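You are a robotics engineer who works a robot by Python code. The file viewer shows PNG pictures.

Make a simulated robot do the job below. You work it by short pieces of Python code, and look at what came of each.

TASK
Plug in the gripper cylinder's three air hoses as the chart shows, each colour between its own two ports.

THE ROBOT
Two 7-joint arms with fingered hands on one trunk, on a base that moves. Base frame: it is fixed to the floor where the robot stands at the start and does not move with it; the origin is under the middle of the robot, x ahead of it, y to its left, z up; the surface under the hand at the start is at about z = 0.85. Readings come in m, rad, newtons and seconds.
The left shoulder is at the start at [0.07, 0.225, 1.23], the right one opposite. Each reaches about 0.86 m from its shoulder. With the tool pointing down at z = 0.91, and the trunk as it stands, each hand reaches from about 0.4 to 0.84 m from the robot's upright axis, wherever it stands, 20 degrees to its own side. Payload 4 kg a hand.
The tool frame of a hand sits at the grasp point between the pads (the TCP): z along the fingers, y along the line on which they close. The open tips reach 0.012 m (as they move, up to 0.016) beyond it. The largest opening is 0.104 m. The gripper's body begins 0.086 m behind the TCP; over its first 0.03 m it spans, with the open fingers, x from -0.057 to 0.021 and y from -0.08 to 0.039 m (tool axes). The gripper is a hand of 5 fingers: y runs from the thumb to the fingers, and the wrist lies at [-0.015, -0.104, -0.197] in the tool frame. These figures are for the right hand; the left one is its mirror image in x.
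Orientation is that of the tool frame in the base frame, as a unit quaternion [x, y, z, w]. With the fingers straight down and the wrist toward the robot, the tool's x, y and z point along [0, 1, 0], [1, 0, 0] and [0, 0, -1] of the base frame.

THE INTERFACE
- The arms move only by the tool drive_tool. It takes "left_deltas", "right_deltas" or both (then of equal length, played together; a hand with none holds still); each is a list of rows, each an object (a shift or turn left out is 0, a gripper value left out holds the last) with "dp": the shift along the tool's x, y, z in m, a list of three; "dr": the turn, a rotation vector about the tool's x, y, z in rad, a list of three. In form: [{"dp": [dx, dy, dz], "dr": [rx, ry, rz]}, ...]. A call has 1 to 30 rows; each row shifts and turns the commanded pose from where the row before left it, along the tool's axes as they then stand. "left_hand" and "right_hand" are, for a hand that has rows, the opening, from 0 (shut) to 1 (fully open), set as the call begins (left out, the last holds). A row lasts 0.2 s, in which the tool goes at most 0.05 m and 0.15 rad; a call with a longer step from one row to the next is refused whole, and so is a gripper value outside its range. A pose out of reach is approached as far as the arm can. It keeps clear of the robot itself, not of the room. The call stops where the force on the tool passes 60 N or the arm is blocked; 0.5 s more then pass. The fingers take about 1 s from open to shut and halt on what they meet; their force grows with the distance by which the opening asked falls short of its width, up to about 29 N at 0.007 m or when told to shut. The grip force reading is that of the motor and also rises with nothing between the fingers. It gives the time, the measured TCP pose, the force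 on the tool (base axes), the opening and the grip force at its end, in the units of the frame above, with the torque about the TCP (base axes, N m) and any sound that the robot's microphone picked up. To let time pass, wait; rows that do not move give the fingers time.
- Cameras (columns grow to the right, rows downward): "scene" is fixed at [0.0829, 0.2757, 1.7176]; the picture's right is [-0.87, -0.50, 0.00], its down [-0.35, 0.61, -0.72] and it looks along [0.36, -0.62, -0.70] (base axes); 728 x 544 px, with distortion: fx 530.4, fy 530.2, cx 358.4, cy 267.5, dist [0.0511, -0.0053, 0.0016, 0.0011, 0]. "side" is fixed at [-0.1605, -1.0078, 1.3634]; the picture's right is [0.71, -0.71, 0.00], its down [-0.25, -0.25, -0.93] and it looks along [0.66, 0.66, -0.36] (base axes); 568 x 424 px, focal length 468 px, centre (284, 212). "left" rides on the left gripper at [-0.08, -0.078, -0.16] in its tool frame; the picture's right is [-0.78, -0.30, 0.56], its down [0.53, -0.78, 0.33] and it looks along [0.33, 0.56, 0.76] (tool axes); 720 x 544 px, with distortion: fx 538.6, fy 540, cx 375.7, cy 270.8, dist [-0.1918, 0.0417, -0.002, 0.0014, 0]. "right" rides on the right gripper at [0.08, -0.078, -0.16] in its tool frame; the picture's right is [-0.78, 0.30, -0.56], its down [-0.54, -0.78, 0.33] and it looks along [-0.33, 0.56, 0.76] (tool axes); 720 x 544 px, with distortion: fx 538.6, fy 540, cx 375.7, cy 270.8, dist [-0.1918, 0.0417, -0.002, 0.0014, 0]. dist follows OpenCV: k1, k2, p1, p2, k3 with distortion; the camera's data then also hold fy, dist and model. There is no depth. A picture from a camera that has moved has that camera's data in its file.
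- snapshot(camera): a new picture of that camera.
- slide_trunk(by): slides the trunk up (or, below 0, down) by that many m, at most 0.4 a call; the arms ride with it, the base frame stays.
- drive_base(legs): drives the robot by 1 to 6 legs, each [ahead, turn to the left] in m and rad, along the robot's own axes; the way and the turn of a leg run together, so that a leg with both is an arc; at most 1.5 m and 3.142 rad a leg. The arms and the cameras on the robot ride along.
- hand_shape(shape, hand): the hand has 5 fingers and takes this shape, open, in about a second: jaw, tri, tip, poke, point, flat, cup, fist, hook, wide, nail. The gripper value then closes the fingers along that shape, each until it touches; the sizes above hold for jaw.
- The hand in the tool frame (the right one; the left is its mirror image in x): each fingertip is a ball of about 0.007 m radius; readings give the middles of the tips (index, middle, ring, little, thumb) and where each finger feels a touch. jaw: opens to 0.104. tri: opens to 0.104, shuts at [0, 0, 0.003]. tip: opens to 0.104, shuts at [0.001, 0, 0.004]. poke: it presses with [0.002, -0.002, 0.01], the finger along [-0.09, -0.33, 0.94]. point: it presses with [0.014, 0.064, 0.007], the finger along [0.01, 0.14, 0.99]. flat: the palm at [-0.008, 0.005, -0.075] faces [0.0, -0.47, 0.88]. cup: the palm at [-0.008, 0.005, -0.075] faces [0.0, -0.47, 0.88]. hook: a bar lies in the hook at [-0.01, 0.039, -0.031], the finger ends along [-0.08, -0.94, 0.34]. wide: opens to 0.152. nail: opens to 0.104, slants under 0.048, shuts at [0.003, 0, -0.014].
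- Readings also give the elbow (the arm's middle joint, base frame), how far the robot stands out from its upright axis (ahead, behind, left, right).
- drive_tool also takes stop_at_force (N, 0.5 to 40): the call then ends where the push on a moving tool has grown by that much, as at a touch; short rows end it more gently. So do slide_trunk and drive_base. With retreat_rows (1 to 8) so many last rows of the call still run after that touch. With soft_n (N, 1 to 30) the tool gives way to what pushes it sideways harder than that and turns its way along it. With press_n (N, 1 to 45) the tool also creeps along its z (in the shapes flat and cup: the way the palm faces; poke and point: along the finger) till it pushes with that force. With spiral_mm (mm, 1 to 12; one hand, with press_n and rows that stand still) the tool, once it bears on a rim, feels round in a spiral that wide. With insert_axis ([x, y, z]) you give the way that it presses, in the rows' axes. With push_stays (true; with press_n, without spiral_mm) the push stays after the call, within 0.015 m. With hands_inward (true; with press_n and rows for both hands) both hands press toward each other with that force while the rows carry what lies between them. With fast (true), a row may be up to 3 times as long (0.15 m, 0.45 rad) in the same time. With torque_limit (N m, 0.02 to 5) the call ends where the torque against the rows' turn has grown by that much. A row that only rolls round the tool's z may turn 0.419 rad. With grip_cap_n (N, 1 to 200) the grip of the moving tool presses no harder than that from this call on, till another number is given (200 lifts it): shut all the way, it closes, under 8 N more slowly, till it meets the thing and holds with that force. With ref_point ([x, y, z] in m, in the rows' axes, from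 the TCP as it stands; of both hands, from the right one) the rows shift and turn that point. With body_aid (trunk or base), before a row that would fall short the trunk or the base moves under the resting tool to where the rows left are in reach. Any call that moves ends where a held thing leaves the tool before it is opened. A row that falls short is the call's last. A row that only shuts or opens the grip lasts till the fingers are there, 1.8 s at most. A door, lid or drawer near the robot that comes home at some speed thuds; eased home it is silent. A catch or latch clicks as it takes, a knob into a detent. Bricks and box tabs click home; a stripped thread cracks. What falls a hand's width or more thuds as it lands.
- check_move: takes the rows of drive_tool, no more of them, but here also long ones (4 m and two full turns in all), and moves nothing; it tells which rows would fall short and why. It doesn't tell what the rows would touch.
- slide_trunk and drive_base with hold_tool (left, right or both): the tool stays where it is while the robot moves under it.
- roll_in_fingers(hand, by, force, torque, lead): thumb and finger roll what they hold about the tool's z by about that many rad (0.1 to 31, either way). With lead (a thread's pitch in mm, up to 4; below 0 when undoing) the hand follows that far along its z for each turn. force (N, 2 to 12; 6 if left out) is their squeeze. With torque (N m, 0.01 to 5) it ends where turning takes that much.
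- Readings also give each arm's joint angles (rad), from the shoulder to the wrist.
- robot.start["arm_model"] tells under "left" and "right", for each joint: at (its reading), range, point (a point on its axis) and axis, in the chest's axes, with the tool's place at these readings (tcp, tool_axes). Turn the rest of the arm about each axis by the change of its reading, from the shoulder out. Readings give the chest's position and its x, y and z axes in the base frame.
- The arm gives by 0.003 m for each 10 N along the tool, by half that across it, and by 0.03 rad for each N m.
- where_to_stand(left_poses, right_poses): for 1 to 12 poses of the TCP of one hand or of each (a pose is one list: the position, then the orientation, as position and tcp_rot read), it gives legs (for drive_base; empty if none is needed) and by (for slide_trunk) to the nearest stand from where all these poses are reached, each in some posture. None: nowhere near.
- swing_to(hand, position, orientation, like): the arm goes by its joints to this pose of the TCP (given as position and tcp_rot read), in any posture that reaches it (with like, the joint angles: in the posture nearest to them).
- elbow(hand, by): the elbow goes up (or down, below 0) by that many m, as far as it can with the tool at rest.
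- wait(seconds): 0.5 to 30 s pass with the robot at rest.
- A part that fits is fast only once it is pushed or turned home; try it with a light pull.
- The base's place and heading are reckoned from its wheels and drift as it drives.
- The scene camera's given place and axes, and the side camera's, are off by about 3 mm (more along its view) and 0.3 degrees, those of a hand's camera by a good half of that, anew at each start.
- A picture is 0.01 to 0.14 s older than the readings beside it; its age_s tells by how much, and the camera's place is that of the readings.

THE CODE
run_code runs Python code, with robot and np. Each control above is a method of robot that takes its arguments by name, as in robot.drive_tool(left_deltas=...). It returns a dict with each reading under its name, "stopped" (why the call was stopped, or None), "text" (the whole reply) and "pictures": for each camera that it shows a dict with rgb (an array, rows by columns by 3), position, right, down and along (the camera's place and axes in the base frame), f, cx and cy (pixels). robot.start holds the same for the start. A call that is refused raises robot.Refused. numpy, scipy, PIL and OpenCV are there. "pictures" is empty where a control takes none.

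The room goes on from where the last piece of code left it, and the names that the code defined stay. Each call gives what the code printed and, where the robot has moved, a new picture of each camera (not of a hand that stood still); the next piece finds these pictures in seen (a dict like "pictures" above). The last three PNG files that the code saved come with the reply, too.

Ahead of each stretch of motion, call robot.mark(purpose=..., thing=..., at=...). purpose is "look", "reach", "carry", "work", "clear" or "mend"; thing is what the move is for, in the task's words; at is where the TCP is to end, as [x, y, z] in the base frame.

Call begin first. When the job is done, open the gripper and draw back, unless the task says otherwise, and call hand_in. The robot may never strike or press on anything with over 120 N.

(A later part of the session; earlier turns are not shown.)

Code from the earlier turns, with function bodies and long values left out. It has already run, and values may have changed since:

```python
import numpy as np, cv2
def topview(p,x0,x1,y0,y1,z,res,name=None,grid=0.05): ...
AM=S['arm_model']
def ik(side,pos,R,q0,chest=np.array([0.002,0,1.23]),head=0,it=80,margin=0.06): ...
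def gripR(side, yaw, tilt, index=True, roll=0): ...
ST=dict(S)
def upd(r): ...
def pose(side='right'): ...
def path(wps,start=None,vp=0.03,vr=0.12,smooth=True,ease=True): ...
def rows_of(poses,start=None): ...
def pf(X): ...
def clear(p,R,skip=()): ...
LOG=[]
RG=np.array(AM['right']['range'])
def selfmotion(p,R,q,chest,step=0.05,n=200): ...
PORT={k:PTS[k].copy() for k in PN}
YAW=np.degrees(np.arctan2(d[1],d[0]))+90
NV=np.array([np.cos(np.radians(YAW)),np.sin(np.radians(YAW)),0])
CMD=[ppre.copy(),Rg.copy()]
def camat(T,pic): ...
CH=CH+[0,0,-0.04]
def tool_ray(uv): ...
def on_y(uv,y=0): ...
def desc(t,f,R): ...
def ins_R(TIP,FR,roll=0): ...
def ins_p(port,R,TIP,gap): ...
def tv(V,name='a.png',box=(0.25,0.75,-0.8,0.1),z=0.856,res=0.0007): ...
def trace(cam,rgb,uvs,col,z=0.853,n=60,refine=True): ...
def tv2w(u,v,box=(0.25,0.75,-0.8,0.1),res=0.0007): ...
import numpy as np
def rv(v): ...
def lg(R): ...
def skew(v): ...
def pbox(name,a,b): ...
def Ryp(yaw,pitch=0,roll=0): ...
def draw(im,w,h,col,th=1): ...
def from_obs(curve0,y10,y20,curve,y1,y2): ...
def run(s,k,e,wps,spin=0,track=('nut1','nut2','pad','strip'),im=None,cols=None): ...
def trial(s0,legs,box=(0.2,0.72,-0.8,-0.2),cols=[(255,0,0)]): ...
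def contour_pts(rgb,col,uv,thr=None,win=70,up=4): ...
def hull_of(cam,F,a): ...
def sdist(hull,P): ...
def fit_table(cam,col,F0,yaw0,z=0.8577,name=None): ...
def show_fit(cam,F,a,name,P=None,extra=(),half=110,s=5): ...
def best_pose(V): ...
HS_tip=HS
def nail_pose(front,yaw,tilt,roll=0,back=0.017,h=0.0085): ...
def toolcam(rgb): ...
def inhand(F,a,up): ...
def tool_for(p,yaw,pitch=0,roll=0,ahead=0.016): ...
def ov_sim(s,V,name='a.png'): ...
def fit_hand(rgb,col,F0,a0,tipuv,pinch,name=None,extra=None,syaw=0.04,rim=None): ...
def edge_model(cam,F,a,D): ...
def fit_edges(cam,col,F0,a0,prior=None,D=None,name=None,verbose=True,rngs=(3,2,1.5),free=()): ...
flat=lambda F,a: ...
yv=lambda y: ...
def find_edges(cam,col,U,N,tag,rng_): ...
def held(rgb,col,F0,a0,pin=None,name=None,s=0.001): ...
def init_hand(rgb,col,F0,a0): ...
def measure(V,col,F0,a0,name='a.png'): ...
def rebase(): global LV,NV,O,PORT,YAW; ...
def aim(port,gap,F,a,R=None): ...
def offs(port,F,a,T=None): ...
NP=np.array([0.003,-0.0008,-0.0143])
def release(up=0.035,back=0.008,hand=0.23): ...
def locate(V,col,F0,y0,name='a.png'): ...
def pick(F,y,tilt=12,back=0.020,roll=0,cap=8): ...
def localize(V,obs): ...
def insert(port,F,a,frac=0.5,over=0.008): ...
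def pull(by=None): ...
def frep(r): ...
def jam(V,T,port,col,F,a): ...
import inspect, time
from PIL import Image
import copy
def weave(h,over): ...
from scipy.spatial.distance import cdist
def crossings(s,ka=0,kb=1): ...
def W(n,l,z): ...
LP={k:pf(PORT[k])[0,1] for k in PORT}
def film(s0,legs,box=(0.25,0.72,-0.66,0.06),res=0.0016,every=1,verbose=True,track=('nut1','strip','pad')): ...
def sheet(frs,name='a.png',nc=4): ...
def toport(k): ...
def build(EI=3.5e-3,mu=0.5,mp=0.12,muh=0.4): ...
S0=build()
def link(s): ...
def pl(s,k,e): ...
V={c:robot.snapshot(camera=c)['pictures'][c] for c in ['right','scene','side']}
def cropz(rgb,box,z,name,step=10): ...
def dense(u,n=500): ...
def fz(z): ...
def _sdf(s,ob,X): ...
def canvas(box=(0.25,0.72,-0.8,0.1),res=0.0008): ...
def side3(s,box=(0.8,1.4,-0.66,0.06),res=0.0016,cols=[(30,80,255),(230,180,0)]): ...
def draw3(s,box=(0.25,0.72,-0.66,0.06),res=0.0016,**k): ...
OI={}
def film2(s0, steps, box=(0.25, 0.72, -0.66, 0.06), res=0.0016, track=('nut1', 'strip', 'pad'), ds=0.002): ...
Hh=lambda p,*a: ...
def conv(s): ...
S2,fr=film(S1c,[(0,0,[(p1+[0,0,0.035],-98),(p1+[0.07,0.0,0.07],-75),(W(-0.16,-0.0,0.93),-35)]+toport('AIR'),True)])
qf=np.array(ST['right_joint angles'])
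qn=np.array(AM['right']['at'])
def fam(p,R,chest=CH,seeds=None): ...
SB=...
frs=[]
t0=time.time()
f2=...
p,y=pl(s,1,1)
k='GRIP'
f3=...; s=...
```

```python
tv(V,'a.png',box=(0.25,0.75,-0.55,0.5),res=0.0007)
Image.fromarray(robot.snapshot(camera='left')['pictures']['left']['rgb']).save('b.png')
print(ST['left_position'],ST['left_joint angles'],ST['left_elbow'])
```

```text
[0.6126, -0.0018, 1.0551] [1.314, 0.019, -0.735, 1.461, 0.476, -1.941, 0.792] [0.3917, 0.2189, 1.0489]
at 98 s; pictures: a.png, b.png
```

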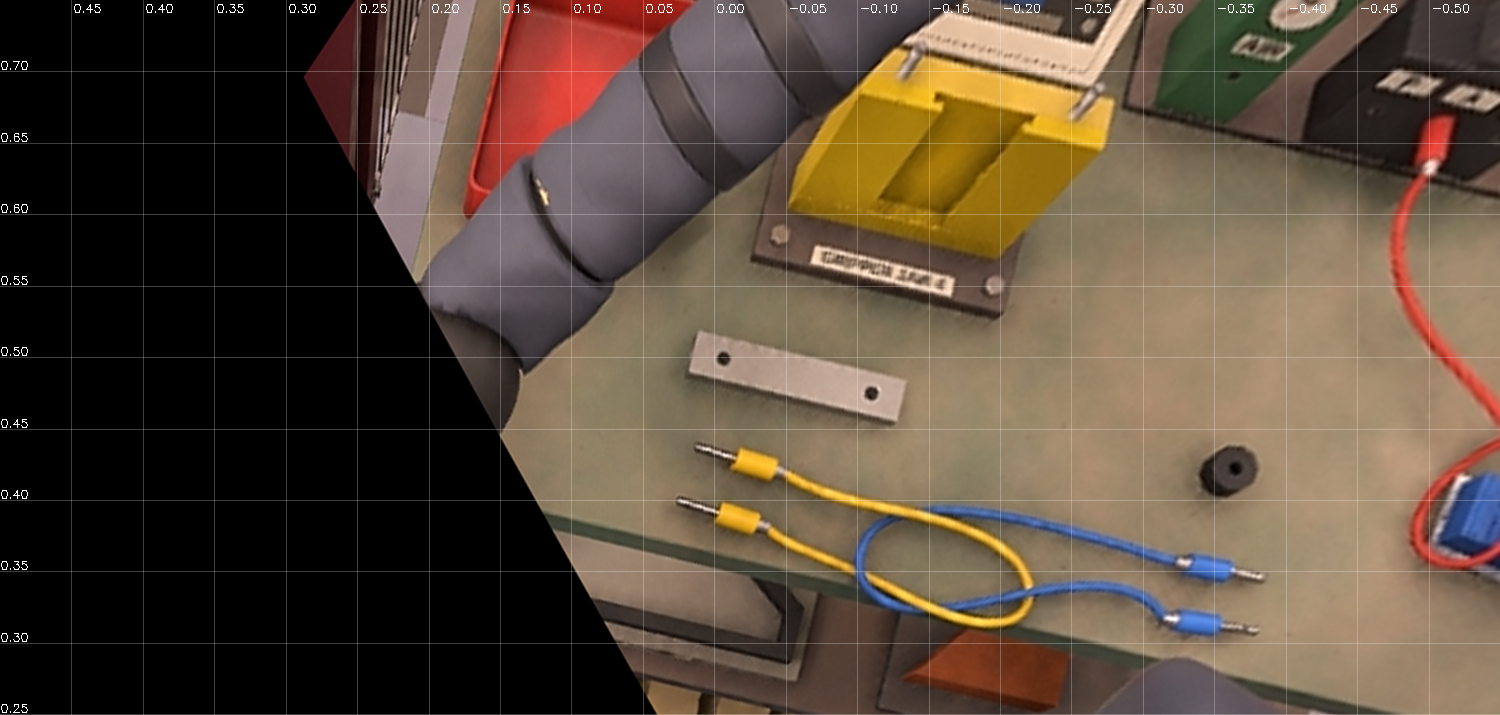

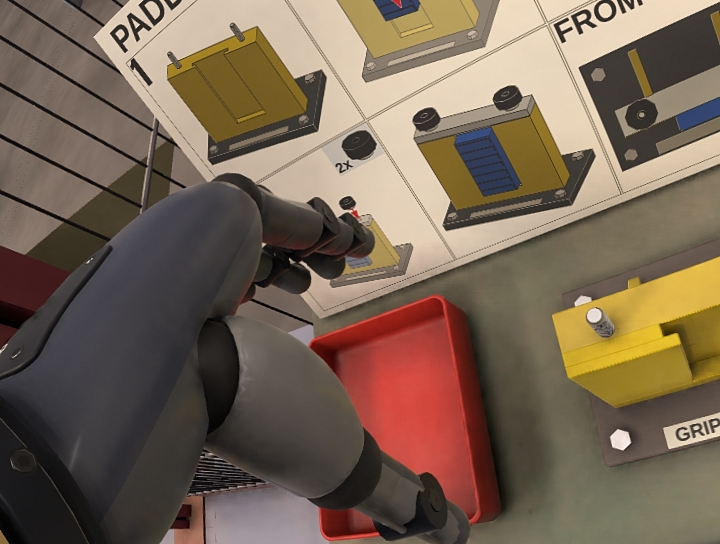

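```python
_canvas1=canvas
def canvas(box=(0.25,0.72,-0.8,0.1),res=0.0008):
    im,w=_canvas1(box,res);cv2.polylines(im,[w(np.array([W(-0.372,0.5,0),W(0.1,0.5,0)]))],False,(0,120,0),1);cv2.polylines(im,[w(np.array([W(-0.18,0.35,0),W(-0.18,0.475,0),W(0,0.475,0),W(0,0.35,0)]))],True,(200,0,0),1);return im,w
def film3(s0,steps,box=(0.25,0.72,-0.62,0.26),res=0.002,track=('nut1','strip'),ds=0.002,rp=0.008):
    s=copy.deepcopy(s0);fr=[];base=[o for o in s.obst if not o[0].startswith('post')];prev=None
    for st in steps:
        q1=[None if q is None else W(q[0],q[1],0)[:2] for q in st];q0=[b if (prev is None or a is None) else a for a,b in zip(prev or q1,q1)];prev=q1
        n=int(np.ceil(max([0.01]+[np.linalg.norm(b-a) for a,b in zip(q0,q1) if b is not None])/ds));mx={k:0. for k in track+('post0','post1')};edge=1
        for t in np.arange(1,n+1)/n:
            s.obst=base+[('post%d'%i,'cyl',np.r_[a+(b-a)*t,0.89],0,np.array([rp,0,0.2])) for i,(a,b) in enumerate(zip(q0,q1)) if b is not None]
            s.step(8)
            for k in mx:
                if k in s.force: mx[k]=max(mx[k],np.linalg.norm(s.force[k][0][:2]))
            edge=min(edge,min(pf(h.plug(e)[0])[0,0] for h in s.h for e in (0,1))+0.372)
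        im=draw3(s,box,res=res)
        for b in q1:
            if b is not None: cv2.circle(im,(int((box[3]-b[1])/res),int((box[1]-b[0])/res)),int(rp/res),(0,0,0),-1)
        fr.append(im);print({k:round(float(v),2) for k,v in mx.items()},'edge %.3f'%edge,link(s),[(('BY'[kk]+str(e_+1)),pf(hh.plug(e_)[0])[0,:2].round(3).tolist(),round(pl(s,kk,e_)[1])) for kk,hh in enumerate(s.h) for e_ in (0,1)])
    s.obst=base;return s,fr
S0c=conv(S0);ZTOP=0
print(pf(np.array([[0.36,-0.125,0],[0.355,-0.195,0]])))
t0=time.time()
T1,fr=film3(S0c,[[(-0.342,0.13),(-0.332,0.062)],[(-0.32,0.2),(-0.31,0.04)],[(-0.31,0.27),(-0.29,0.03)],[(-0.305,0.34),(-0.26,0.01)],[(-0.30,0.40),(-0.22,-0.02)],[(-0.30,0.44),(-0.18,-0.06)],[(-0.30,0.44),(-0.17,-0.12)],[None,None]])
print(time.time()-t0);sheet([fr],'b.png',nc=4)
```

```text
[[-0.3442  0.1297  0.    ]
 [-0.333   0.0604  0.    ]]
{'nut1': 0.0, 'strip': 0.0, 'post0': 0.0, 'post1': 0.0} edge 0.032 [-1, -1, -1, -1] [('B1', [-0.297, -0.09], -98), ('B2', [-0.339, -0.091], -99), ('Y1', [-0.301, 0.239], 73), ('Y2', [-0.34, 0.24], 72)]
{'nut1': 0.0, 'strip': 0.0, 'post0': 1.34, 'post1': 1.16} edge 0.032 [1, -1, -1, -1, -1, -1] [('B1', [-0.289, -0.034], -104), ('B2', [-0.34, -0.033], -106), ('Y1', [-0.275, 0.233], 77), ('Y2', [-0.336, 0.244], 86)]
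{'nut1': 0.0, 'strip': 0.0, 'post0': 1.72, 'post1': 1.36} edge 0.033 [-1, -1, -1, -1] [('B1', [-0.259, 0.032], -91), ('B2', [-0.329, 0.039], -104), ('Y1', [-0.261, 0.227], 78), ('Y2', [-0.324, 0.229], 85)]
{'nut1': 0.0, 'strip': 0.2, 'post0': 1.2, 'post1': 0.92} edge 0.044 [-1, -1] [('B1', [-0.237, 0.105], -82), ('B2', [-0.316, 0.111], -102), ('Y1', [-0.254, 0.21], 78), ('Y2', [-0.318, 0.202], 92)]
{'nut1': 0.0, 'strip': 0.66, 'post0': 1.33, 'post1': 2.17} edge 0.054 [-1] [('B1', [-0.257, 0.166], -97), ('B2', [-0.298, 0.168], -96), ('Y1', [-0.277, 0.171], 100), ('Y2', [-0.314, 0.154], 102)]
{'nut1': 0.0, 'strip': 0.09, 'post0': 0.5, 'post1': 0.38} edge 0.059 [] [('B1', [-0.262, 0.206], -99), ('B2', [-0.305, 0.209], -100), ('Y1', [-0.257, 0.124], 107), ('Y2', [-0.292, 0.103], 108)]
{'nut1': 0.0, 'strip': 0.0, 'post0': 0.31, 'post1': 0.33} edge 0.067 [] [('B1', [-0.262, 0.207], -99), ('B2', [-0.305, 0.21], -101), ('Y1', [-0.232, 0.073], 106), ('Y2', [-0.267, 0.051], 106)]
{'nut1': 0.0, 'strip': 0.0, 'post0': 0.1, 'post1': 0.33} edge 0.067 [] [('B1', [-0.262, 0.207], -99), ('B2', [-0.305, 0.21], -101), ('Y1', [-0.232, 0.073], 105), ('Y2', [-0.267, 0.051], 106)]
21.617738485336304
at 98 s; pictures: b.png
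```

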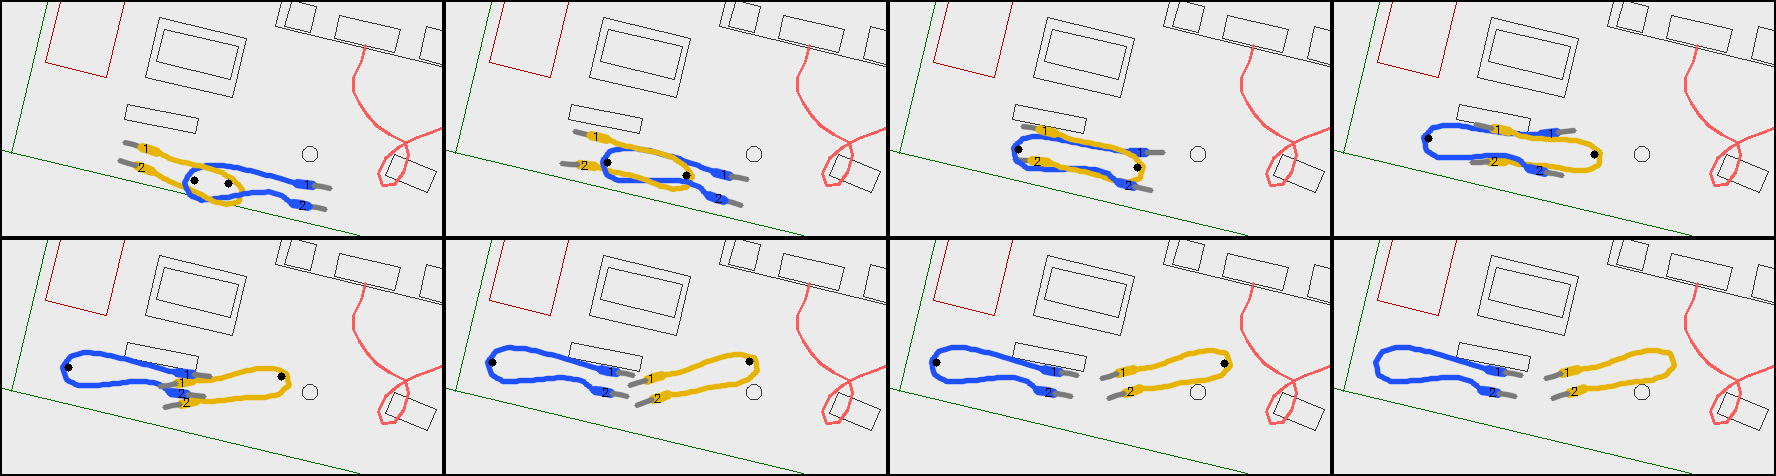

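```python
HC=[(np.array(c,float),r) for c,r in HS_tip]
for i,dy in [(0,0.013),(1,-0.013),(2,0.008),(5,-0.008),(6,-0.004)]: HC[i][0][1]+=dy
def sph(side,p,R,H=None):
    H=HC if H is None else H;m=np.array([-1,1,1]) if side=='left' else np.ones(3)
    return np.array([p+R@(np.array(c)*m) for c,r in H]),np.array([r for c,r in H])
def postpose(side,n,l,ydir,tilt=0,roll=0,gap=0.0015):
    # ydir: world heading of tool y; tilt>0: fingers lean toward the index side; roll>0: index-finger side lower
    y=yv(ydir);z=np.array([0,0,-1.]);R=np.array([np.cross(y,z),y,z]).T;sg=1 if side=='right' else -1
    R=R@rv([0,sg*np.radians(tilt),0])@rv([np.radians(roll),0,0])
    tips=np.array([R@[0,-0.0075,0.003],R@[0,0.0075,0.004]]);p=W(n,l,0);p[:2]-=tips.mean(0)[:2];p[2]=0.85+gap+0.007-tips[:,2].min()
    return p,R
def gapLR(TL,TR):
    A,ra=sph('left',*TL);B,rb=sph('right',*TR);D=cdist(A,B)-ra[:,None]-rb[None];i,j=np.unravel_index(D.argmin(),D.shape);return round(D.min(),3),int(i),int(j)
def low(side,T):
    A,r=sph(side,*T);return (A[2:,2]-r[2:]-0.85).round(3)[[0,3,4,6,7,8]]
print(gripR('right',90,10)[:,2],postpose('right',-0.333,0.055,0,10)[1][:,2])
for yr in [0,15,30]:
  for tr in [10,20]:
    TR=postpose('right',-0.333,0.055,yr,tr);out=[]
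    for yl,tl,rl in [(-30,20,0),(-60,15,-10),(-75,10,-10),(-90,10,-15),(-103,0,-15)]:
        out.append(gapLR(postpose('left',-0.343,0.128,yl,tl,rl),TR))
    print(yr,tr,out,low('right',TR))
print(low('left',postpose('left',-0.343,0.128,-75,10,-10)))
for dz in [0,0.05,0.11]:
    for yr in [0,15,30]:
        print('dz',dz,'yr',yr);fam(*postpose('right',-0.333,0.055,yr,15),chest=CH+[0,0,dz])
```

```text
[ 0.      0.1736 -0.9848] [ 0.      0.1736 -0.9848]
0 10 [(np.float64(-0.01), 13, 13), (np.float64(0.035), 6, 6), (np.float64(0.032), 6, 6), (np.float64(0.036), 8, 6), (np.float64(0.034), 9, 6)] [0.019 0.014 0.036 0.033 0.035 0.045]
0 20 [(np.float64(0.021), 13, 13), (np.float64(0.041), 6, 6), (np.float64(0.037), 6, 5), (np.float64(0.041), 6, 5), (np.float64(0.04), 9, 6)] [0.018 0.014 0.035 0.029 0.028 0.035]
15 10 [(np.float64(0.014), 13, 13), (np.float64(0.026), 6, 6), (np.float64(0.023), 6, 6), (np.float64(0.027), 8, 6), (np.float64(0.025), 9, 6)] [0.019 0.014 0.036 0.033 0.035 0.045]
15 20 [(np.float64(0.042), 13, 13), (np.float64(0.032), 6, 6), (np.float64(0.03), 6, 6), (np.float64(0.033), 8, 6), (np.float64(0.031), 9, 6)] [0.018 0.014 0.035 0.029 0.028 0.035]
30 10 [(np.float64(0.028), 6, 6), (np.float64(0.016), 6, 6), (np.float64(0.014), 6, 6), (np.float64(0.018), 8, 6), (np.float64(0.016), 9, 6)] [0.019 0.014 0.036 0.033 0.035 0.045]
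30 20 [(np.float64(0.033), 6, 6), (np.float64(0.022), 6, 6), (np.float64(0.02), 6, 6), (np.float64(0.024), 8, 6), (np.float64(0.022), 9, 6)] [0.018 0.014 0.035 0.029 0.028 0.035]
[0.016 0.018 0.042 0.038 0.04  0.049]
dz 0 yr 0
dz 0 yr 15
dz 0 yr 30
    flip [ 2.18  1.46 -2.51  2.46 -1.96  0.63 -2.48] [ 0.12 -0.55  1.13] -> [-0.02  0.57  0.16  2.46 -2.06  1.68 -2.98] [ 0.09 -0.41  0.84]
    norm [ 2.22  1.45 -2.56  2.46  1.18 -0.62  0.67] [ 0.12 -0.55  1.14] -> [ 0.06  0.25  0.28  2.46  0.93 -1.98 -0.04] [ 0.11 -0.31  0.8 ]
    norm [-0.56  2.45 -0.12  2.46 -0.81 -0.26  2.96] [ 0.22 -0.44  1.32] -> [-1.09  1.67  0.76  2.46  1.19 -0.65  0.65] [ 0.12 -0.55  1.13]
dz 0.05 yr 0
dz 0.05 yr 15
dz 0.05 yr 30
    flip [ 2.    1.37 -2.55  2.4  -2.25  0.48 -2.29] [ 0.15 -0.55  1.19] -> [-0.18  0.75  0.04  2.4  -2.11  1.35 -2.99] [ 0.05 -0.45  0.93]
    norm [ 1.96  1.38 -2.51  2.4   0.9  -0.49  0.84] [ 0.14 -0.55  1.18] -> [-0.01 -0.02  0.37  2.4   0.7  -2.   -0.38] [ 0.09 -0.22  0.84]
    norm [-0.8   2.5  -0.09  2.4  -0.84 -0.44  2.94] [ 0.27 -0.42  1.34] -> [-1.1   1.79  0.54  2.4   0.88 -0.47  0.88] [ 0.15 -0.54  1.19]
dz 0.11 yr 0
    norm [ 1.63  1.17 -2.51  2.44 -0.01 -0.9   2.06] [ 0.21 -0.52  1.22] -> [-0.24 -0.39  0.39  2.44  0.26 -1.59 -0.39] [ 0.01 -0.11  0.92]
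dz 0.11 yr 15
    flip [ 1.21  1.35 -1.97  2.38 -2.85  0.64 -1.7 ] [ 0.15 -0.54  1.19] -> [-0.35  0.49  0.05  2.38 -2.46  1.29 -2.97] [-0.01 -0.38  0.95]
    flip [-0.11 -0.37  0.5   2.38 -2.77  1.79  2.51] [ 0.05 -0.11  0.92] -> [-0.29  0.09  0.23  2.38 -2.55  1.55  2.97] [-0.   -0.26  0.91]
    norm [ 1.72  1.23 -2.56  2.38  0.08 -0.61  1.77] [ 0.19 -0.53  1.23] -> [-0.12 -0.37  0.49  2.38  0.38 -1.79 -0.62] [ 0.05 -0.12  0.92]
dz 0.11 yr 30
    flip [ 1.75  1.25 -2.52  2.29 -2.71  0.37 -1.9 ] [ 0.19 -0.53  1.23] -> [-0.25  0.91 -0.15  2.29 -2.17  1.03 -2.98] [ 0.04 -0.48  1.02]
    flip [ 0.04 -0.39  0.6   2.29 -2.76  2.    2.25] [ 0.1  -0.11  0.92] -> [-0.26  0.44  0.11  2.29 -2.25  1.42  3.  ] [ 0.01 -0.37  0.94]
    norm [ 1.78  1.24 -2.56  2.29  0.4  -0.36  1.29] [ 0.19 -0.53  1.24] -> [ 0.03 -0.39  0.6   2.29  0.39 -2.   -0.89] [ 0.1  -0.11  0.92]
at 98 s; pictures: none, as the robot has not moved
```

```python
def wristd(T,chest=CH):
    w=T[0]+T[1]@np.array([-0.015,-0.104,-0.197]);return np.linalg.norm(w-(chest+[0.07,-0.225,0]))
for yaw in [-100,-80,-60,-40,-20,0,20,40,60]:
    best=[]
    for tr in [0,10,20]:
        for rr in [0,10]:
            TR=postpose('right',-0.333,0.052,yaw-90,tr,rr)
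            for yl in [-45,-60,-75,-90,-103,-120]:
                for tl in [0,15]:
                    for rl in [-10,-20]:
                        TL=postpose('left',-0.343,0.127,yl,tl,rl);g=gapLR(TL,TR);best.append((g[0],tr,rr,yl,tl,rl,g[1:],round(wristd(TR),3)))
    best.sort(reverse=True);print(yaw,best[0],[b for b in best if b[5]==-10 and b[2]==0][0])
```

```text
-100 (np.float64(0.023), 0, 0, -45, 15, -20, (7, 12), np.float64(0.392)) (np.float64(0.012), 0, 0, -45, 15, -10, (7, 12), np.float64(0.392))
-80 (np.float64(0.029), 0, 10, -75, 15, -20, (7, 12), np.float64(0.352)) (np.float64(0.013), 0, 0, -45, 15, -10, (7, 12), np.float64(0.391))
-60 (np.float64(0.033), 0, 10, -45, 15, -20, (6, 3), np.float64(0.343)) (np.float64(0.015), 0, 0, -45, 15, -10, (7, 11), np.float64(0.38))
-40 (np.float64(0.026), 0, 10, -45, 15, -20, (6, 3), np.float64(0.328)) (np.float64(0.005), 0, 0, -45, 15, -10, (7, 11), np.float64(0.36))
-20 (np.float64(0.024), 10, 10, -45, 15, -20, (6, 3), np.float64(0.281)) (np.float64(0.004), 0, 0, -45, 15, -10, (7, 11), np.float64(0.334))
0 (np.float64(0.031), 20, 10, -60, 15, -20, (13, 15), np.float64(0.223)) (np.float64(0.011), 20, 0, -90, 15, -10, (6, 3), np.float64(0.248))
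20 (np.float64(0.041), 20, 10, -60, 15, -20, (5, 2), np.float64(0.195)) (np.float64(0.031), 20, 0, -75, 15, -10, (5, 2), np.float64(0.207))
40 (np.float64(0.051), 20, 10, -45, 15, -20, (5, 2), np.float64(0.183)) (np.float64(0.039), 20, 0, -75, 15, -10, (5, 2), np.float64(0.177))
60 (np.float64(0.054), 20, 10, -45, 15, -20, (5, 0), np.float64(0.191)) (np.float64(0.044), 20, 0, -75, 15, -10, (5, 0), np.float64(0.169))
at 98 s; pictures: none, as the robot has not moved
```

```python
import re
def chk(wR=None,wL=None,startR=None,startL=None,vp=0.08,vr=0.3):
    kw={}
    n=0;P={}
    for side,w,st in (('right',wR,startR or pose('right')),('left',wL,startL or pose('left'))):
        if w: P[side]=(path(w,start=st,vp=vp,vr=vr,ease=False),st);n=max(n,len(P[side][0]))
    for side,(ps,st) in P.items(): kw[side+'_deltas']=rows_of(ps+[ps[-1]]*(n-len(ps)),st)
    print(n,'rows:',robot.check_move(**kw)['text'][:1500])
up=lambda T,d:(T[0]+[0,0,d],T[1])
p,R=pose()
for yr,tr in [(30,15),(40,15),(30,10)]:
    TR=postpose('right',-0.333,0.055,yr,tr)
    mid=(W(-0.2,-0.2,0.99),gripR('right',40,12))
    print(yr,tr,round(wristd(TR),3));chk([up((p,R),0.06),mid,up(TR,0.06),TR])
TL=postpose('left',-0.343,0.127,-30,20,0);TL2=postpose('left',-0.31,0.42,-20,15,0)
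chk(None,[(np.array([0.5,0.0,1.03]),pose('left')[1]),up(TL,0.06),TL,TL2])
print([ (r['t'],r['left_position']) for r in LOG[::5]],robot.start.get('left_position'))
```

```text
30 15 0.252
10 rows: every row is in reach
right fingertips at the last pose, as now bent (base frame): [[0.36, -0.195, 0.879], [0.362, -0.223, 0.92], [0.369, -0.238, 0.921], [0.374, -0.25, 0.923], [0.343, -0.209, 0.881]]
40 15 0.272
11 rows: every row is in reach
right fingertips at the last pose, as now bent (base frame): [[0.359, -0.194, 0.879], [0.366, -0.22, 0.92], [0.375, -0.234, 0.921], [0.383, -0.245, 0.923], [0.345, -0.211, 0.881]]
30 10 0.238
10 rows: right hand would fall short: row 9, 10 (row 9: joint 4 at its end (1 is at the shoulder); short by 0.058 m and 0.244 rad; the last pose is in reach with the trunk moved by 0.05 m; with body_aid the robot looks for a place from which the rows are in reach)
right fingertips at the last pose, as now bent (base frame): [[0.359, -0.194, 0.879], [0.359, -0.218, 0.922], [0.366, -0.233, 0.925], [0.372, -0.245, 0.927], [0.342, -0.208, 0.881]]
9 rows: every row is in reach
left fingertips at the last pose, as now bent (base frame): [[0.512, 0.126, 0.862], [0.518, 0.141, 0.857], [0.525, 0.157, 0.856], [0.529, 0.176, 0.871], [0.404, 0.172, 0.861]]
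[(5.9, [0.6108, 0.0003, 1.0963]), (23.2, [0.6111, -0.0008, 1.0961]), (36.3, [0.611, -0.0003, 1.0566]), (48.1, [0.611, -0.0001, 1.0565]), (60.9, [0.6111, -0.0002, 1.0565]), (71.5, [0.6109, -0.0, 1.056]), (84.2, [0.6109, -0.0002, 1.0561]), (93.4, [0.609, -0.0001, 1.0573])] [0.6118, -0.0002, 1.1675]
at 98 s; pictures: scene, side
```

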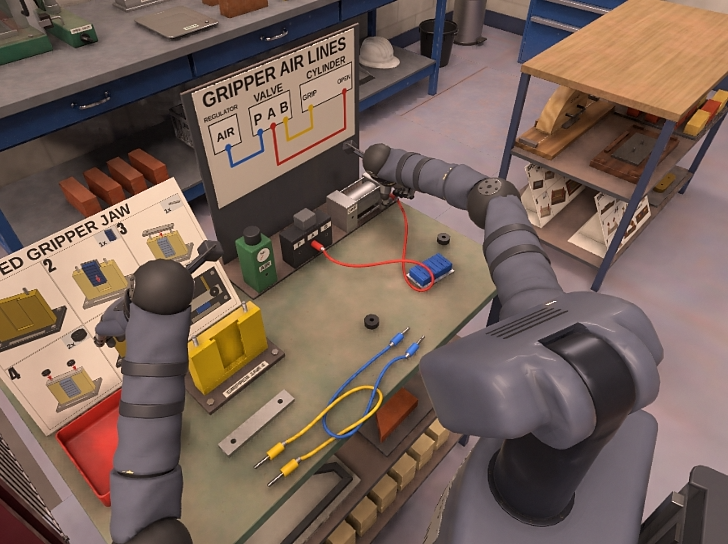

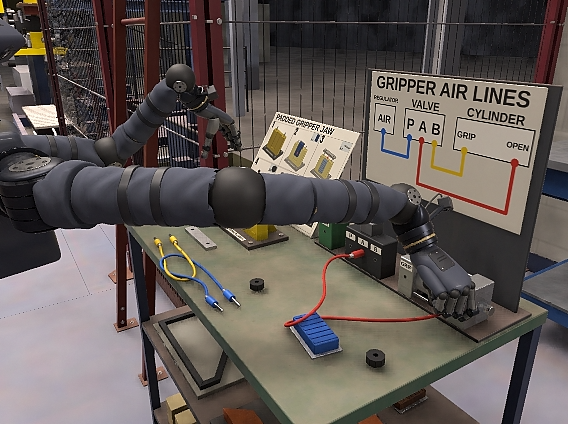

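```python
t0=time.time();frs=[]
ST1=[[(-0.342,0.127),(-0.333,0.055)],[(-0.322,0.19),(-0.312,0.035)],[(-0.318,0.26),(-0.295,0.02)],[(-0.322,0.33),(-0.265,0.005)],[(-0.324,0.39),(-0.215,-0.005)],[(-0.324,0.435),(-0.165,-0.03)],[(-0.324,0.435),(-0.145,-0.08)],[None,None]]
for mu,muh in [(0.5,0.4),(0.9,0.9)]:
    s=conv(S0);s.mu=mu;s.muh=muh
    T1,fr=film3(s,ST1,rp=0.011);globals()['T1_%d'%(mu*10)]=T1;frs.append([fr[i] for i in (2,3,4,7)])
print(time.time()-t0);sheet(frs,'b.png',nc=4)
```

```text
{'nut1': 0.0, 'strip': 0.0, 'post0': 0.0, 'post1': 0.52} edge 0.032 [-1, -1, -1, -1] [('B1', [-0.297, -0.09], -98), ('B2', [-0.339, -0.091], -101), ('Y1', [-0.301, 0.237], 74), ('Y2', [-0.34, 0.24], 73)]
{'nut1': 0.0, 'strip': 0.0, 'post0': 1.56, 'post1': 1.43} edge 0.025 [-1, -1, -1, -1] [('B1', [-0.289, -0.041], -102), ('B2', [-0.347, -0.04], -108), ('Y1', [-0.276, 0.225], 78), ('Y2', [-0.339, 0.235], 86)]
{'nut1': 0.0, 'strip': 0.0, 'post0': 1.87, 'post1': 1.62} edge 0.025 [-1, -1, -1] [('B1', [-0.259, 0.028], -89), ('B2', [-0.332, 0.032], -103), ('Y1', [-0.266, 0.214], 78), ('Y2', [-0.33, 0.215], 85)]
{'nut1': 0.0, 'strip': 0.06, 'post0': 1.23, 'post1': 0.77} edge 0.040 [-1, -1] [('B1', [-0.24, 0.103], -80), ('B2', [-0.322, 0.103], -100), ('Y1', [-0.256, 0.202], 79), ('Y2', [-0.327, 0.193], 94)]
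{'nut1': 0.0, 'strip': 0.59, 'post0': 1.55, 'post1': 2.23} edge 0.045 [] [('B1', [-0.258, 0.165], -92), ('B2', [-0.303, 0.163], -91), ('Y1', [-0.279, 0.182], 101), ('Y2', [-0.321, 0.158], 107)]
{'nut1': 0.0, 'strip': 0.06, 'post0': 0.48, 'post1': 0.38} edge 0.051 [] [('B1', [-0.266, 0.208], -94), ('B2', [-0.313, 0.207], -96), ('Y1', [-0.262, 0.141], 114), ('Y2', [-0.297, 0.113], 117)]
{'nut1': 0.0, 'strip': 0.0, 'post0': 0.31, 'post1': 0.33} edge 0.059 [] [('B1', [-0.266, 0.209], -94), ('B2', [-0.313, 0.208], -97), ('Y1', [-0.234, 0.098], 114), ('Y2', [-0.267, 0.07], 115)]
{'nut1': 0.0, 'strip': 0.0, 'post0': 0.1, 'post1': 0.33} edge 0.059 [] [('B1', [-0.266, 0.209], -94), ('B2', [-0.313, 0.208], -97), ('Y1', [-0.234, 0.098], 114), ('Y2', [-0.267, 0.07], 115)]
{'nut1': 0.0, 'strip': 0.0, 'post0': 0.0, 'post1': 1.19} edge 0.032 [-1, -1, -1, -1] [('B1', [-0.297, -0.09], -98), ('B2', [-0.339, -0.091], -101), ('Y1', [-0.301, 0.238], 73), ('Y2', [-0.34, 0.24], 72)]
{'nut1': 0.0, 'strip': 0.0, 'post0': 4.25, 'post1': 3.45} edge 0.029 [-1, -1, -1, -1] [('B1', [-0.287, -0.033], -102), ('B2', [-0.343, -0.049], -106), ('Y1', [-0.282, 0.219], 81), ('Y2', [-0.34, 0.24], 88)]
{'nut1': 0.0, 'strip': 0.0, 'post0': 4.36, 'post1': 3.69} edge 0.029 [-1, -1, -1] [('B1', [-0.265, 0.017], -91), ('B2', [-0.324, 0.035], -95), ('Y1', [-0.271, 0.21], 78), ('Y2', [-0.328, 0.217], 86)]
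{'nut1': 0.0, 'strip': 0.06, 'post0': 2.61, 'post1': 2.15} edge 0.045 [-1, -1] [('B1', [-0.242, 0.102], -81), ('B2', [-0.291, 0.101], -81), ('Y1', [-0.257, 0.201], 79), ('Y2', [-0.303, 0.197], 80)]
{'nut1': 0.0, 'strip': 1.05, 'post0': 2.04, 'post1': 2.17} edge 0.054 [] [('B1', [-0.256, 0.159], -90), ('B2', [-0.299, 0.165], -88), ('Y1', [-0.278, 0.182], 100), ('Y2', [-0.316, 0.162], 105)]
{'nut1': 0.0, 'strip': 0.39, 'post0': 1.21, 'post1': 0.96} edge 0.056 [] [('B1', [-0.265, 0.208], -93), ('B2', [-0.31, 0.207], -94), ('Y1', [-0.26, 0.142], 114), ('Y2', [-0.294, 0.117], 116)]
{'nut1': 0.0, 'strip': 0.0, 'post0': 0.43, 'post1': 0.61} edge 0.061 [] [('B1', [-0.265, 0.209], -93), ('B2', [-0.311, 0.208], -95), ('Y1', [-0.233, 0.1], 113), ('Y2', [-0.265, 0.072], 115)]
{'nut1': 0.0, 'strip': 0.0, 'post0': 0.19, 'post1': 0.6} edge 0.061 [] [('B1', [-0.265, 0.209], -93), ('B2', [-0.311, 0.208], -95), ('Y1', [-0.233, 0.1], 113), ('Y2', [-0.265, 0.072], 115)]
74.42637419700623
at 98 s; pictures: b.png
```

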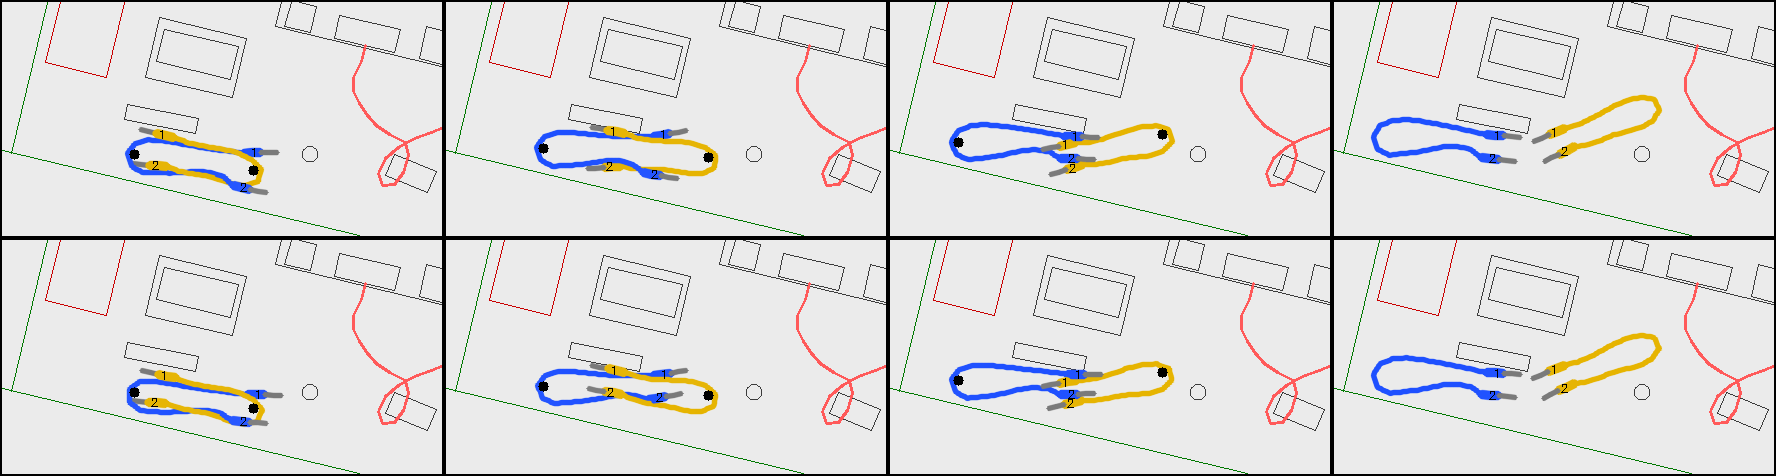

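```python
CML=[np.array([0.611,-0.0001,1.0563]),pose('left')[1]]
def go2(wR=None,wL=None,hR=None,hL=None,vp=0.035,vr=0.13,preR=[],still=0,check=True,n=None,smooth=True,**kw):
    P={}
    def pp(w,st,f=1): return path(w,start=st,vp=vp*f,vr=vr*f,smooth=smooth)
    if wR: P['right']=list(preR)+pp(wR,preR[-1] if preR else CMD)
    if wL: P['left']=pp(wL,CML)
    N=n or max(len(v) for v in P.values())
    for side,w,st,pre in (('right',wR,preR[-1] if preR else CMD,list(preR)),('left',wL,CML,[])):
        if not w: continue
        for f in np.arange(1,0.02,-0.005):
            q=pre+pp(w,st,f)
            if len(q)>N: break
            P[side]=q
        P[side]=P[side]+[P[side][-1]]*(N-len(P[side])+still)
    rows={s+'_deltas':rows_of(v,CMD if s=='right' else CML) for s,v in P.items()};assert N+still<=30,N
    if check:
        c=robot.check_move(**rows)['text']
        if 'would fall short' in c: print(c);raise RuntimeError('short')
    if check=='only': print(N,c[:300]);return P
    if hR is not None: kw['right_hand']=hR
    if hL is not None: kw['left_hand']=hL
    r=upd(robot.drive_tool(**rows,**kw));LOG.append(r)
    for s,C in (('right',CMD),('left',CML)):
        if s in P: C[:]=[P[s][-1][0].copy(),P[s][-1][1].copy()] if r['stopped'] is None else list(pose(s))
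        print(s,r[s+'_position'],'err mm',((pose(s)[0]-C[0])*1e3).round(1),'rot',(lg(pose(s)[1]@C[1].T)*1e3).round(0),'F',r[s+'_contact_force'],r[s+'_shape'],r[s+'_opening'],'q',r[s+'_joint angles'],'elbow',r[s+'_elbow'])
    print('rows',N,'stopped',r['stopped'],'t',r['t'],[l for l in r['text'].split('\n') if 'heard' in l or 'short' in l],r['chest position'])
    return r
TR0=postpose('right',-0.333,0.055,33,17);TL0=postpose('left',-0.342,0.125,-28,20,0)
hovR=(TR0[0]+[0.03,-0.06,0.07],TR0[1]);hovL=(TL0[0]+[0.02,0.06,0.07],TL0[1])
print(gapLR(TL0,TR0),gapLR(hovL,hovR),wristd(TR0),wristd(hovR))
c0=(CMD[0]+0.002*NV-[0,0,0.001],CMD[1])
wR=[(c0[0]+[0,0,0.045]-0.012*NV,c0[1]),(W(-0.14,-0.28,0.99),gripR('right',25,10)),(W(-0.24,-0.12,0.97),gripR('right',85,15)),hovR]
wL=[(np.array([0.5,0.01,1.04]),CML[1]),hovL]
P=go2(wR,wL,preR=[c0,c0,c0],vp=0.04,vr=0.135,check='only')
for T in P['right'][::3]: print(pf(T[0]).round(3),clear(*T),round(wristd(T),3))
```

```text
(np.float64(0.028), 6, 6) (np.float64(0.147), 6, 6) 0.2635621226416507 0.3068390638677876
23 every row is in reach
left fingertips at the last pose, as now bent (base frame): [[0.43, -0.102, 0.932], [0.438, -0.089, 0.925], [0.447, -0.074, 0.923], [0.454, -0.054, 0.936], [0.33, -0.042, 0.93]]
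right fingertips at the last pose, as now bent (base frame): [[0.4, -0.258, 0.94], [0.404, -0.286, 0
[[-0.023 -0.395  0.886]] [('cyl', (0.014, 3)), ('table', (0.043, 1)), ('board', (0.058, 13))] 0.6
[[-0.028 -0.395  0.904]] [('cyl', (0.019, 1)), ('table', (0.061, 1)), ('board', (0.063, 13))] 0.595
[[-0.086 -0.339  0.96 ]] [('cyl', (0.075, 5)), ('table', (0.117, 1)), ('valve', (0.139, 2))] 0.497
[[-0.147 -0.268  0.988]] [('cyl', (0.133, 5)), ('table', (0.145, 1)), ('valve', (0.162, 5))] 0.403
[[-0.185 -0.208  0.981]] [('table', (0.138, 1)), ('cyl', (0.154, 6)), ('valve', (0.156, 6))] 0.357
[[-0.222 -0.149  0.974]] [('table', (0.13, 1)), ('sol', (0.174, 6)), ('valve', (0.177, 6))] 0.328
[[-0.255 -0.082  0.958]] [('table', (0.115, 1)), ('jaw', (0.188, 6)), ('reg', (0.202, 6))] 0.312
[[-0.284 -0.009  0.936]] [('table', (0.093, 1)), ('jaw', (0.137, 6)), ('reg', (0.217, 10))] 0.307
at 98 s; pictures: scene, side
```

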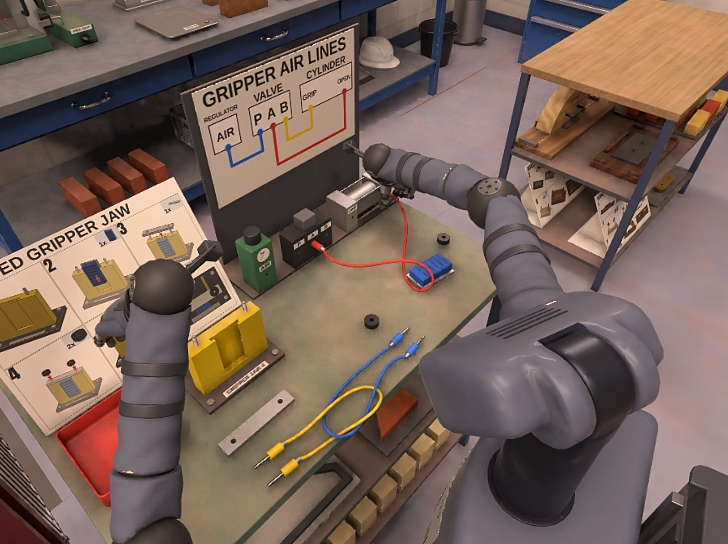

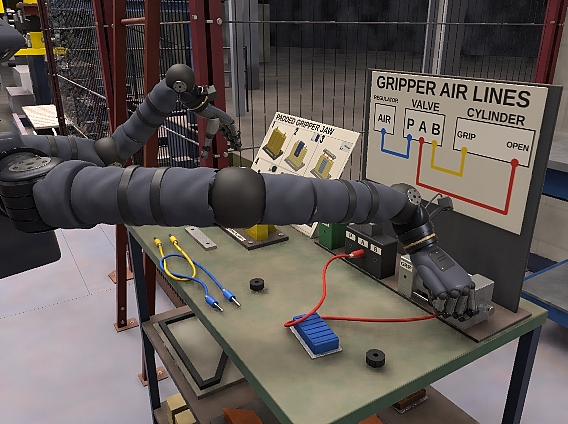

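```python
robot.mark(purpose='clear',thing='red hose',at=[float(x) for x in wR[0][0]])
r=go2([wR[0]],None,hR=0.23,preR=[c0,c0,c0],vp=0.025)
robot.mark(purpose='reach',thing='blue and yellow hoses',at=[float(x) for x in hovR[0]])
r=go2(wR[1:],wL,vp=0.04,vr=0.135)
for h in ('right','left'): r=upd(robot.hand_shape(shape='tip',hand=h));LOG.append(r)
print(r['right_fingertips'],r['left_fingertips'],r['right_position'],r['left_position'],hovR[0],hovL[0])
```

```text
right [0.5438, -0.7113, 0.9265] err mm [ 3.6 -4.5 -4.3] rot [ -7.   0. -11.] F [0.0, -0.7, -0.1] nail 0.0244 q [1.829, 1.1, -2.037, 0.906, -1.99, 1.375, -1.477] elbow [0.2327, -0.5102, 1.1518]
left [0.6122, -0.0005, 1.0553] err mm [ 1.2 -0.4 -1. ] rot [-3. -3.  0.] F [-0.3, 0.2, 0.4] jaw 0.1034 q [1.314, 0.021, -0.733, 1.461, 0.476, -1.941, 0.791] elbow [0.3925, 0.2191, 1.0474]
rows 5 stopped None t 99.5 [] [0.0006, 0.0003, 1.118]
right [0.3917, -0.2621, 0.9251] err mm [ 7.4 -0.9 -7.2] rot [ -6.   7. -12.] F [-0.7, -0.2, -0.5] nail 0.0241 q [2.086, 1.578, -2.107, 2.251, -1.375, 0.892, -3.005] elbow [0.0859, -0.5543, 1.1165]
left [0.3812, -0.0689, 0.931] err mm [-0.4  0.1 -1.3] rot [ 1. -4. -2.] F [0.0, 0.6, 0.1] jaw 0.1037 q [1.182, 0.421, -1.227, 2.258, 0.876, -1.415, 1.316] elbow [0.3555, 0.3433, 1.0085]
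rows 19 stopped None t 103.7 [] [0.0007, 0.0004, 1.1179]
[[0.0005, 0.0591, 0.0022], [-0.0081, -0.0033, -0.0468], [-0.0256, -0.0069, -0.0563], [-0.0362, -0.0079, -0.0621], [0.0001, -0.0586, 0.0019]] [[-0.0003, 0.0579, 0.0019], [0.0088, -0.0022, -0.0425], [0.0247, -0.0067, -0.0502], [0.0371, -0.0085, -0.0551], [0.0002, -0.0592, 0.0022]] [0.3918, -0.2625, 0.9253] [0.3813, -0.0688, 0.9313] [ 0.3843 -0.2612  0.9323] [ 0.3816 -0.069   0.9323]
at 106 s; pictures: scene, right, left, side
```

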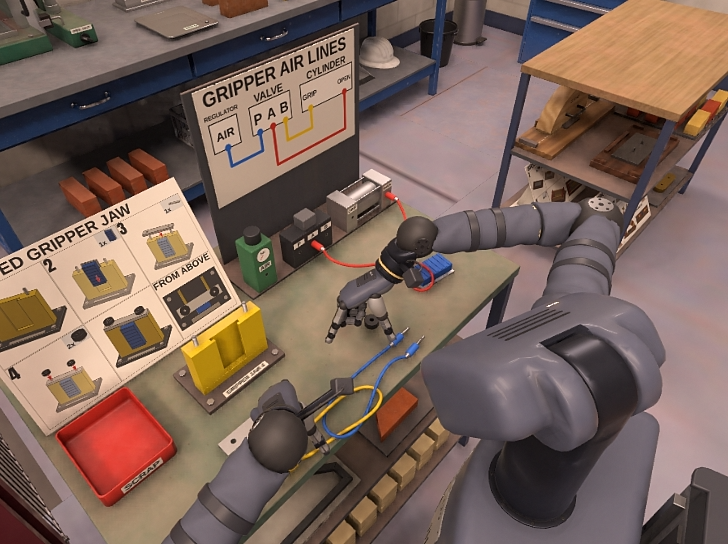

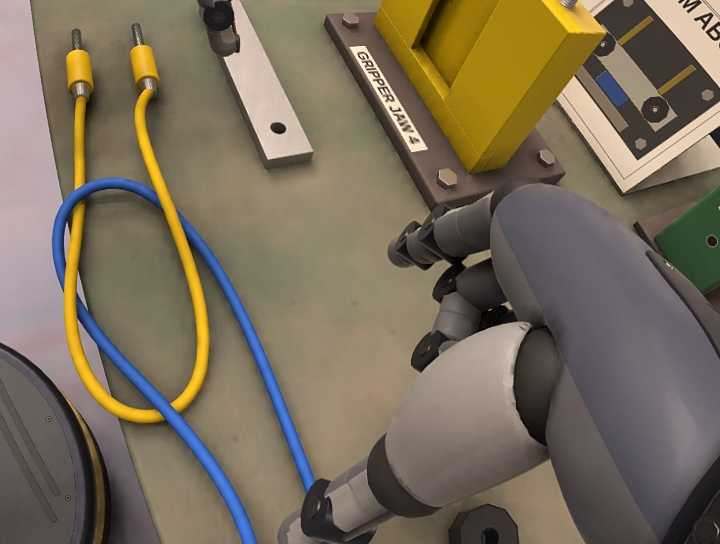

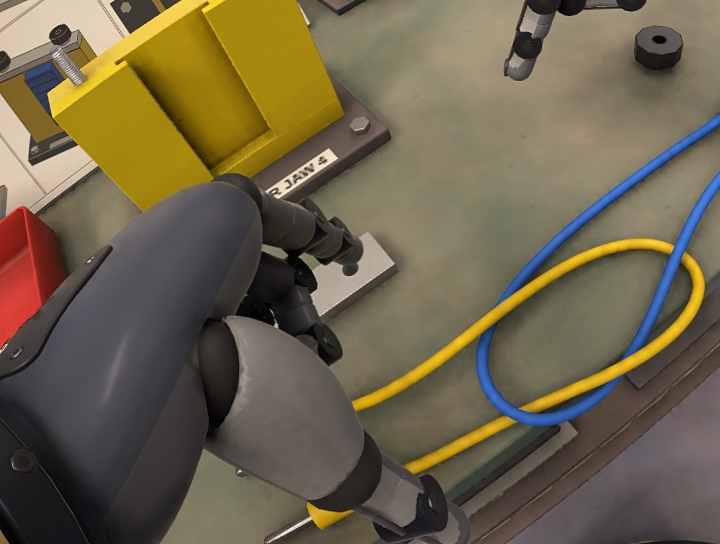

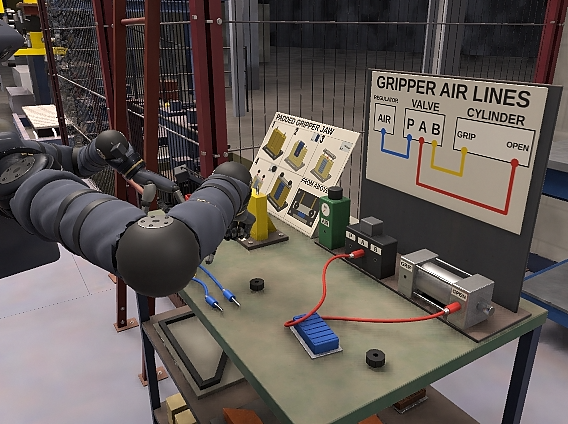

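```python
V=dict(seen);T=best_pose(V);CMD[:]=[T[0].copy(),T[1].copy()];CML[:]=[(pose('left')[0]+CML[0])/2,CML[1]]
ims_=[]
for c in (camat(T,V['right']),V['left']):
    box=(0.28,0.5,-0.35,0.05);res=0.0005;im=topview(c,*box,0.854,res)
    for Tp,side in ((TR0,'right'),(TL0,'left')):
        A,r_=sph(side,*Tp)
        for a,rr in zip(A[:2],r_[:2]): cv2.circle(im,(int((box[3]-a[1])/res),int((box[1]-a[0])/res)),int(rr/res),(255,0,0),1)
    e=np.array([W(-0.372,-0.1,0),W(-0.372,0.35,0)]);cv2.line(im,*[(int((box[3]-a[1])/res),int((box[1]-a[0])/res)) for a in e],(0,255,0),1)
    ims_.append(im)
Image.fromarray(np.hstack(ims_)).save('a.png')
PR=lambda n,l,y,t=17:postpose('right',n,l,y,t);PL=lambda n,l,y=-28,t=20:postpose('left',n,l,y,t)
chk([up(TR0,0.03),TR0,PR(-0.312,0.035,30),PR(-0.30,0.015,25),PR(-0.27,0.0,18),PR(-0.215,-0.005,12,15),PR(-0.165,-0.03,10,12),PR(-0.145,-0.08,5,10)],
    [up(TL0,0.03),TL0,PL(-0.322,0.19),PL(-0.318,0.26),PL(-0.322,0.33,-25,15),PL(-0.324,0.435,-20,10)],startR=CMD,startL=CML,vp=0.025,vr=0.1)
```

```text
17 rows: every row is in reach
left fingertips at the last pose, as now bent (base frame): [[0.505, 0.148, 0.861], [0.453, 0.185, 0.907], [0.456, 0.202, 0.912], [0.459, 0.214, 0.917], [0.394, 0.188, 0.86]]
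right fingertips at the last pose, as now bent (base frame): [[0.565, -0.369, 0.861], [0.503, -0.392, 0.908], [0.502, -0.409, 0.914], [0.502, -0.421, 0.918], [0.447, -0.38, 0.861]]
at 108 s; pictures: scene, side, a.png
```

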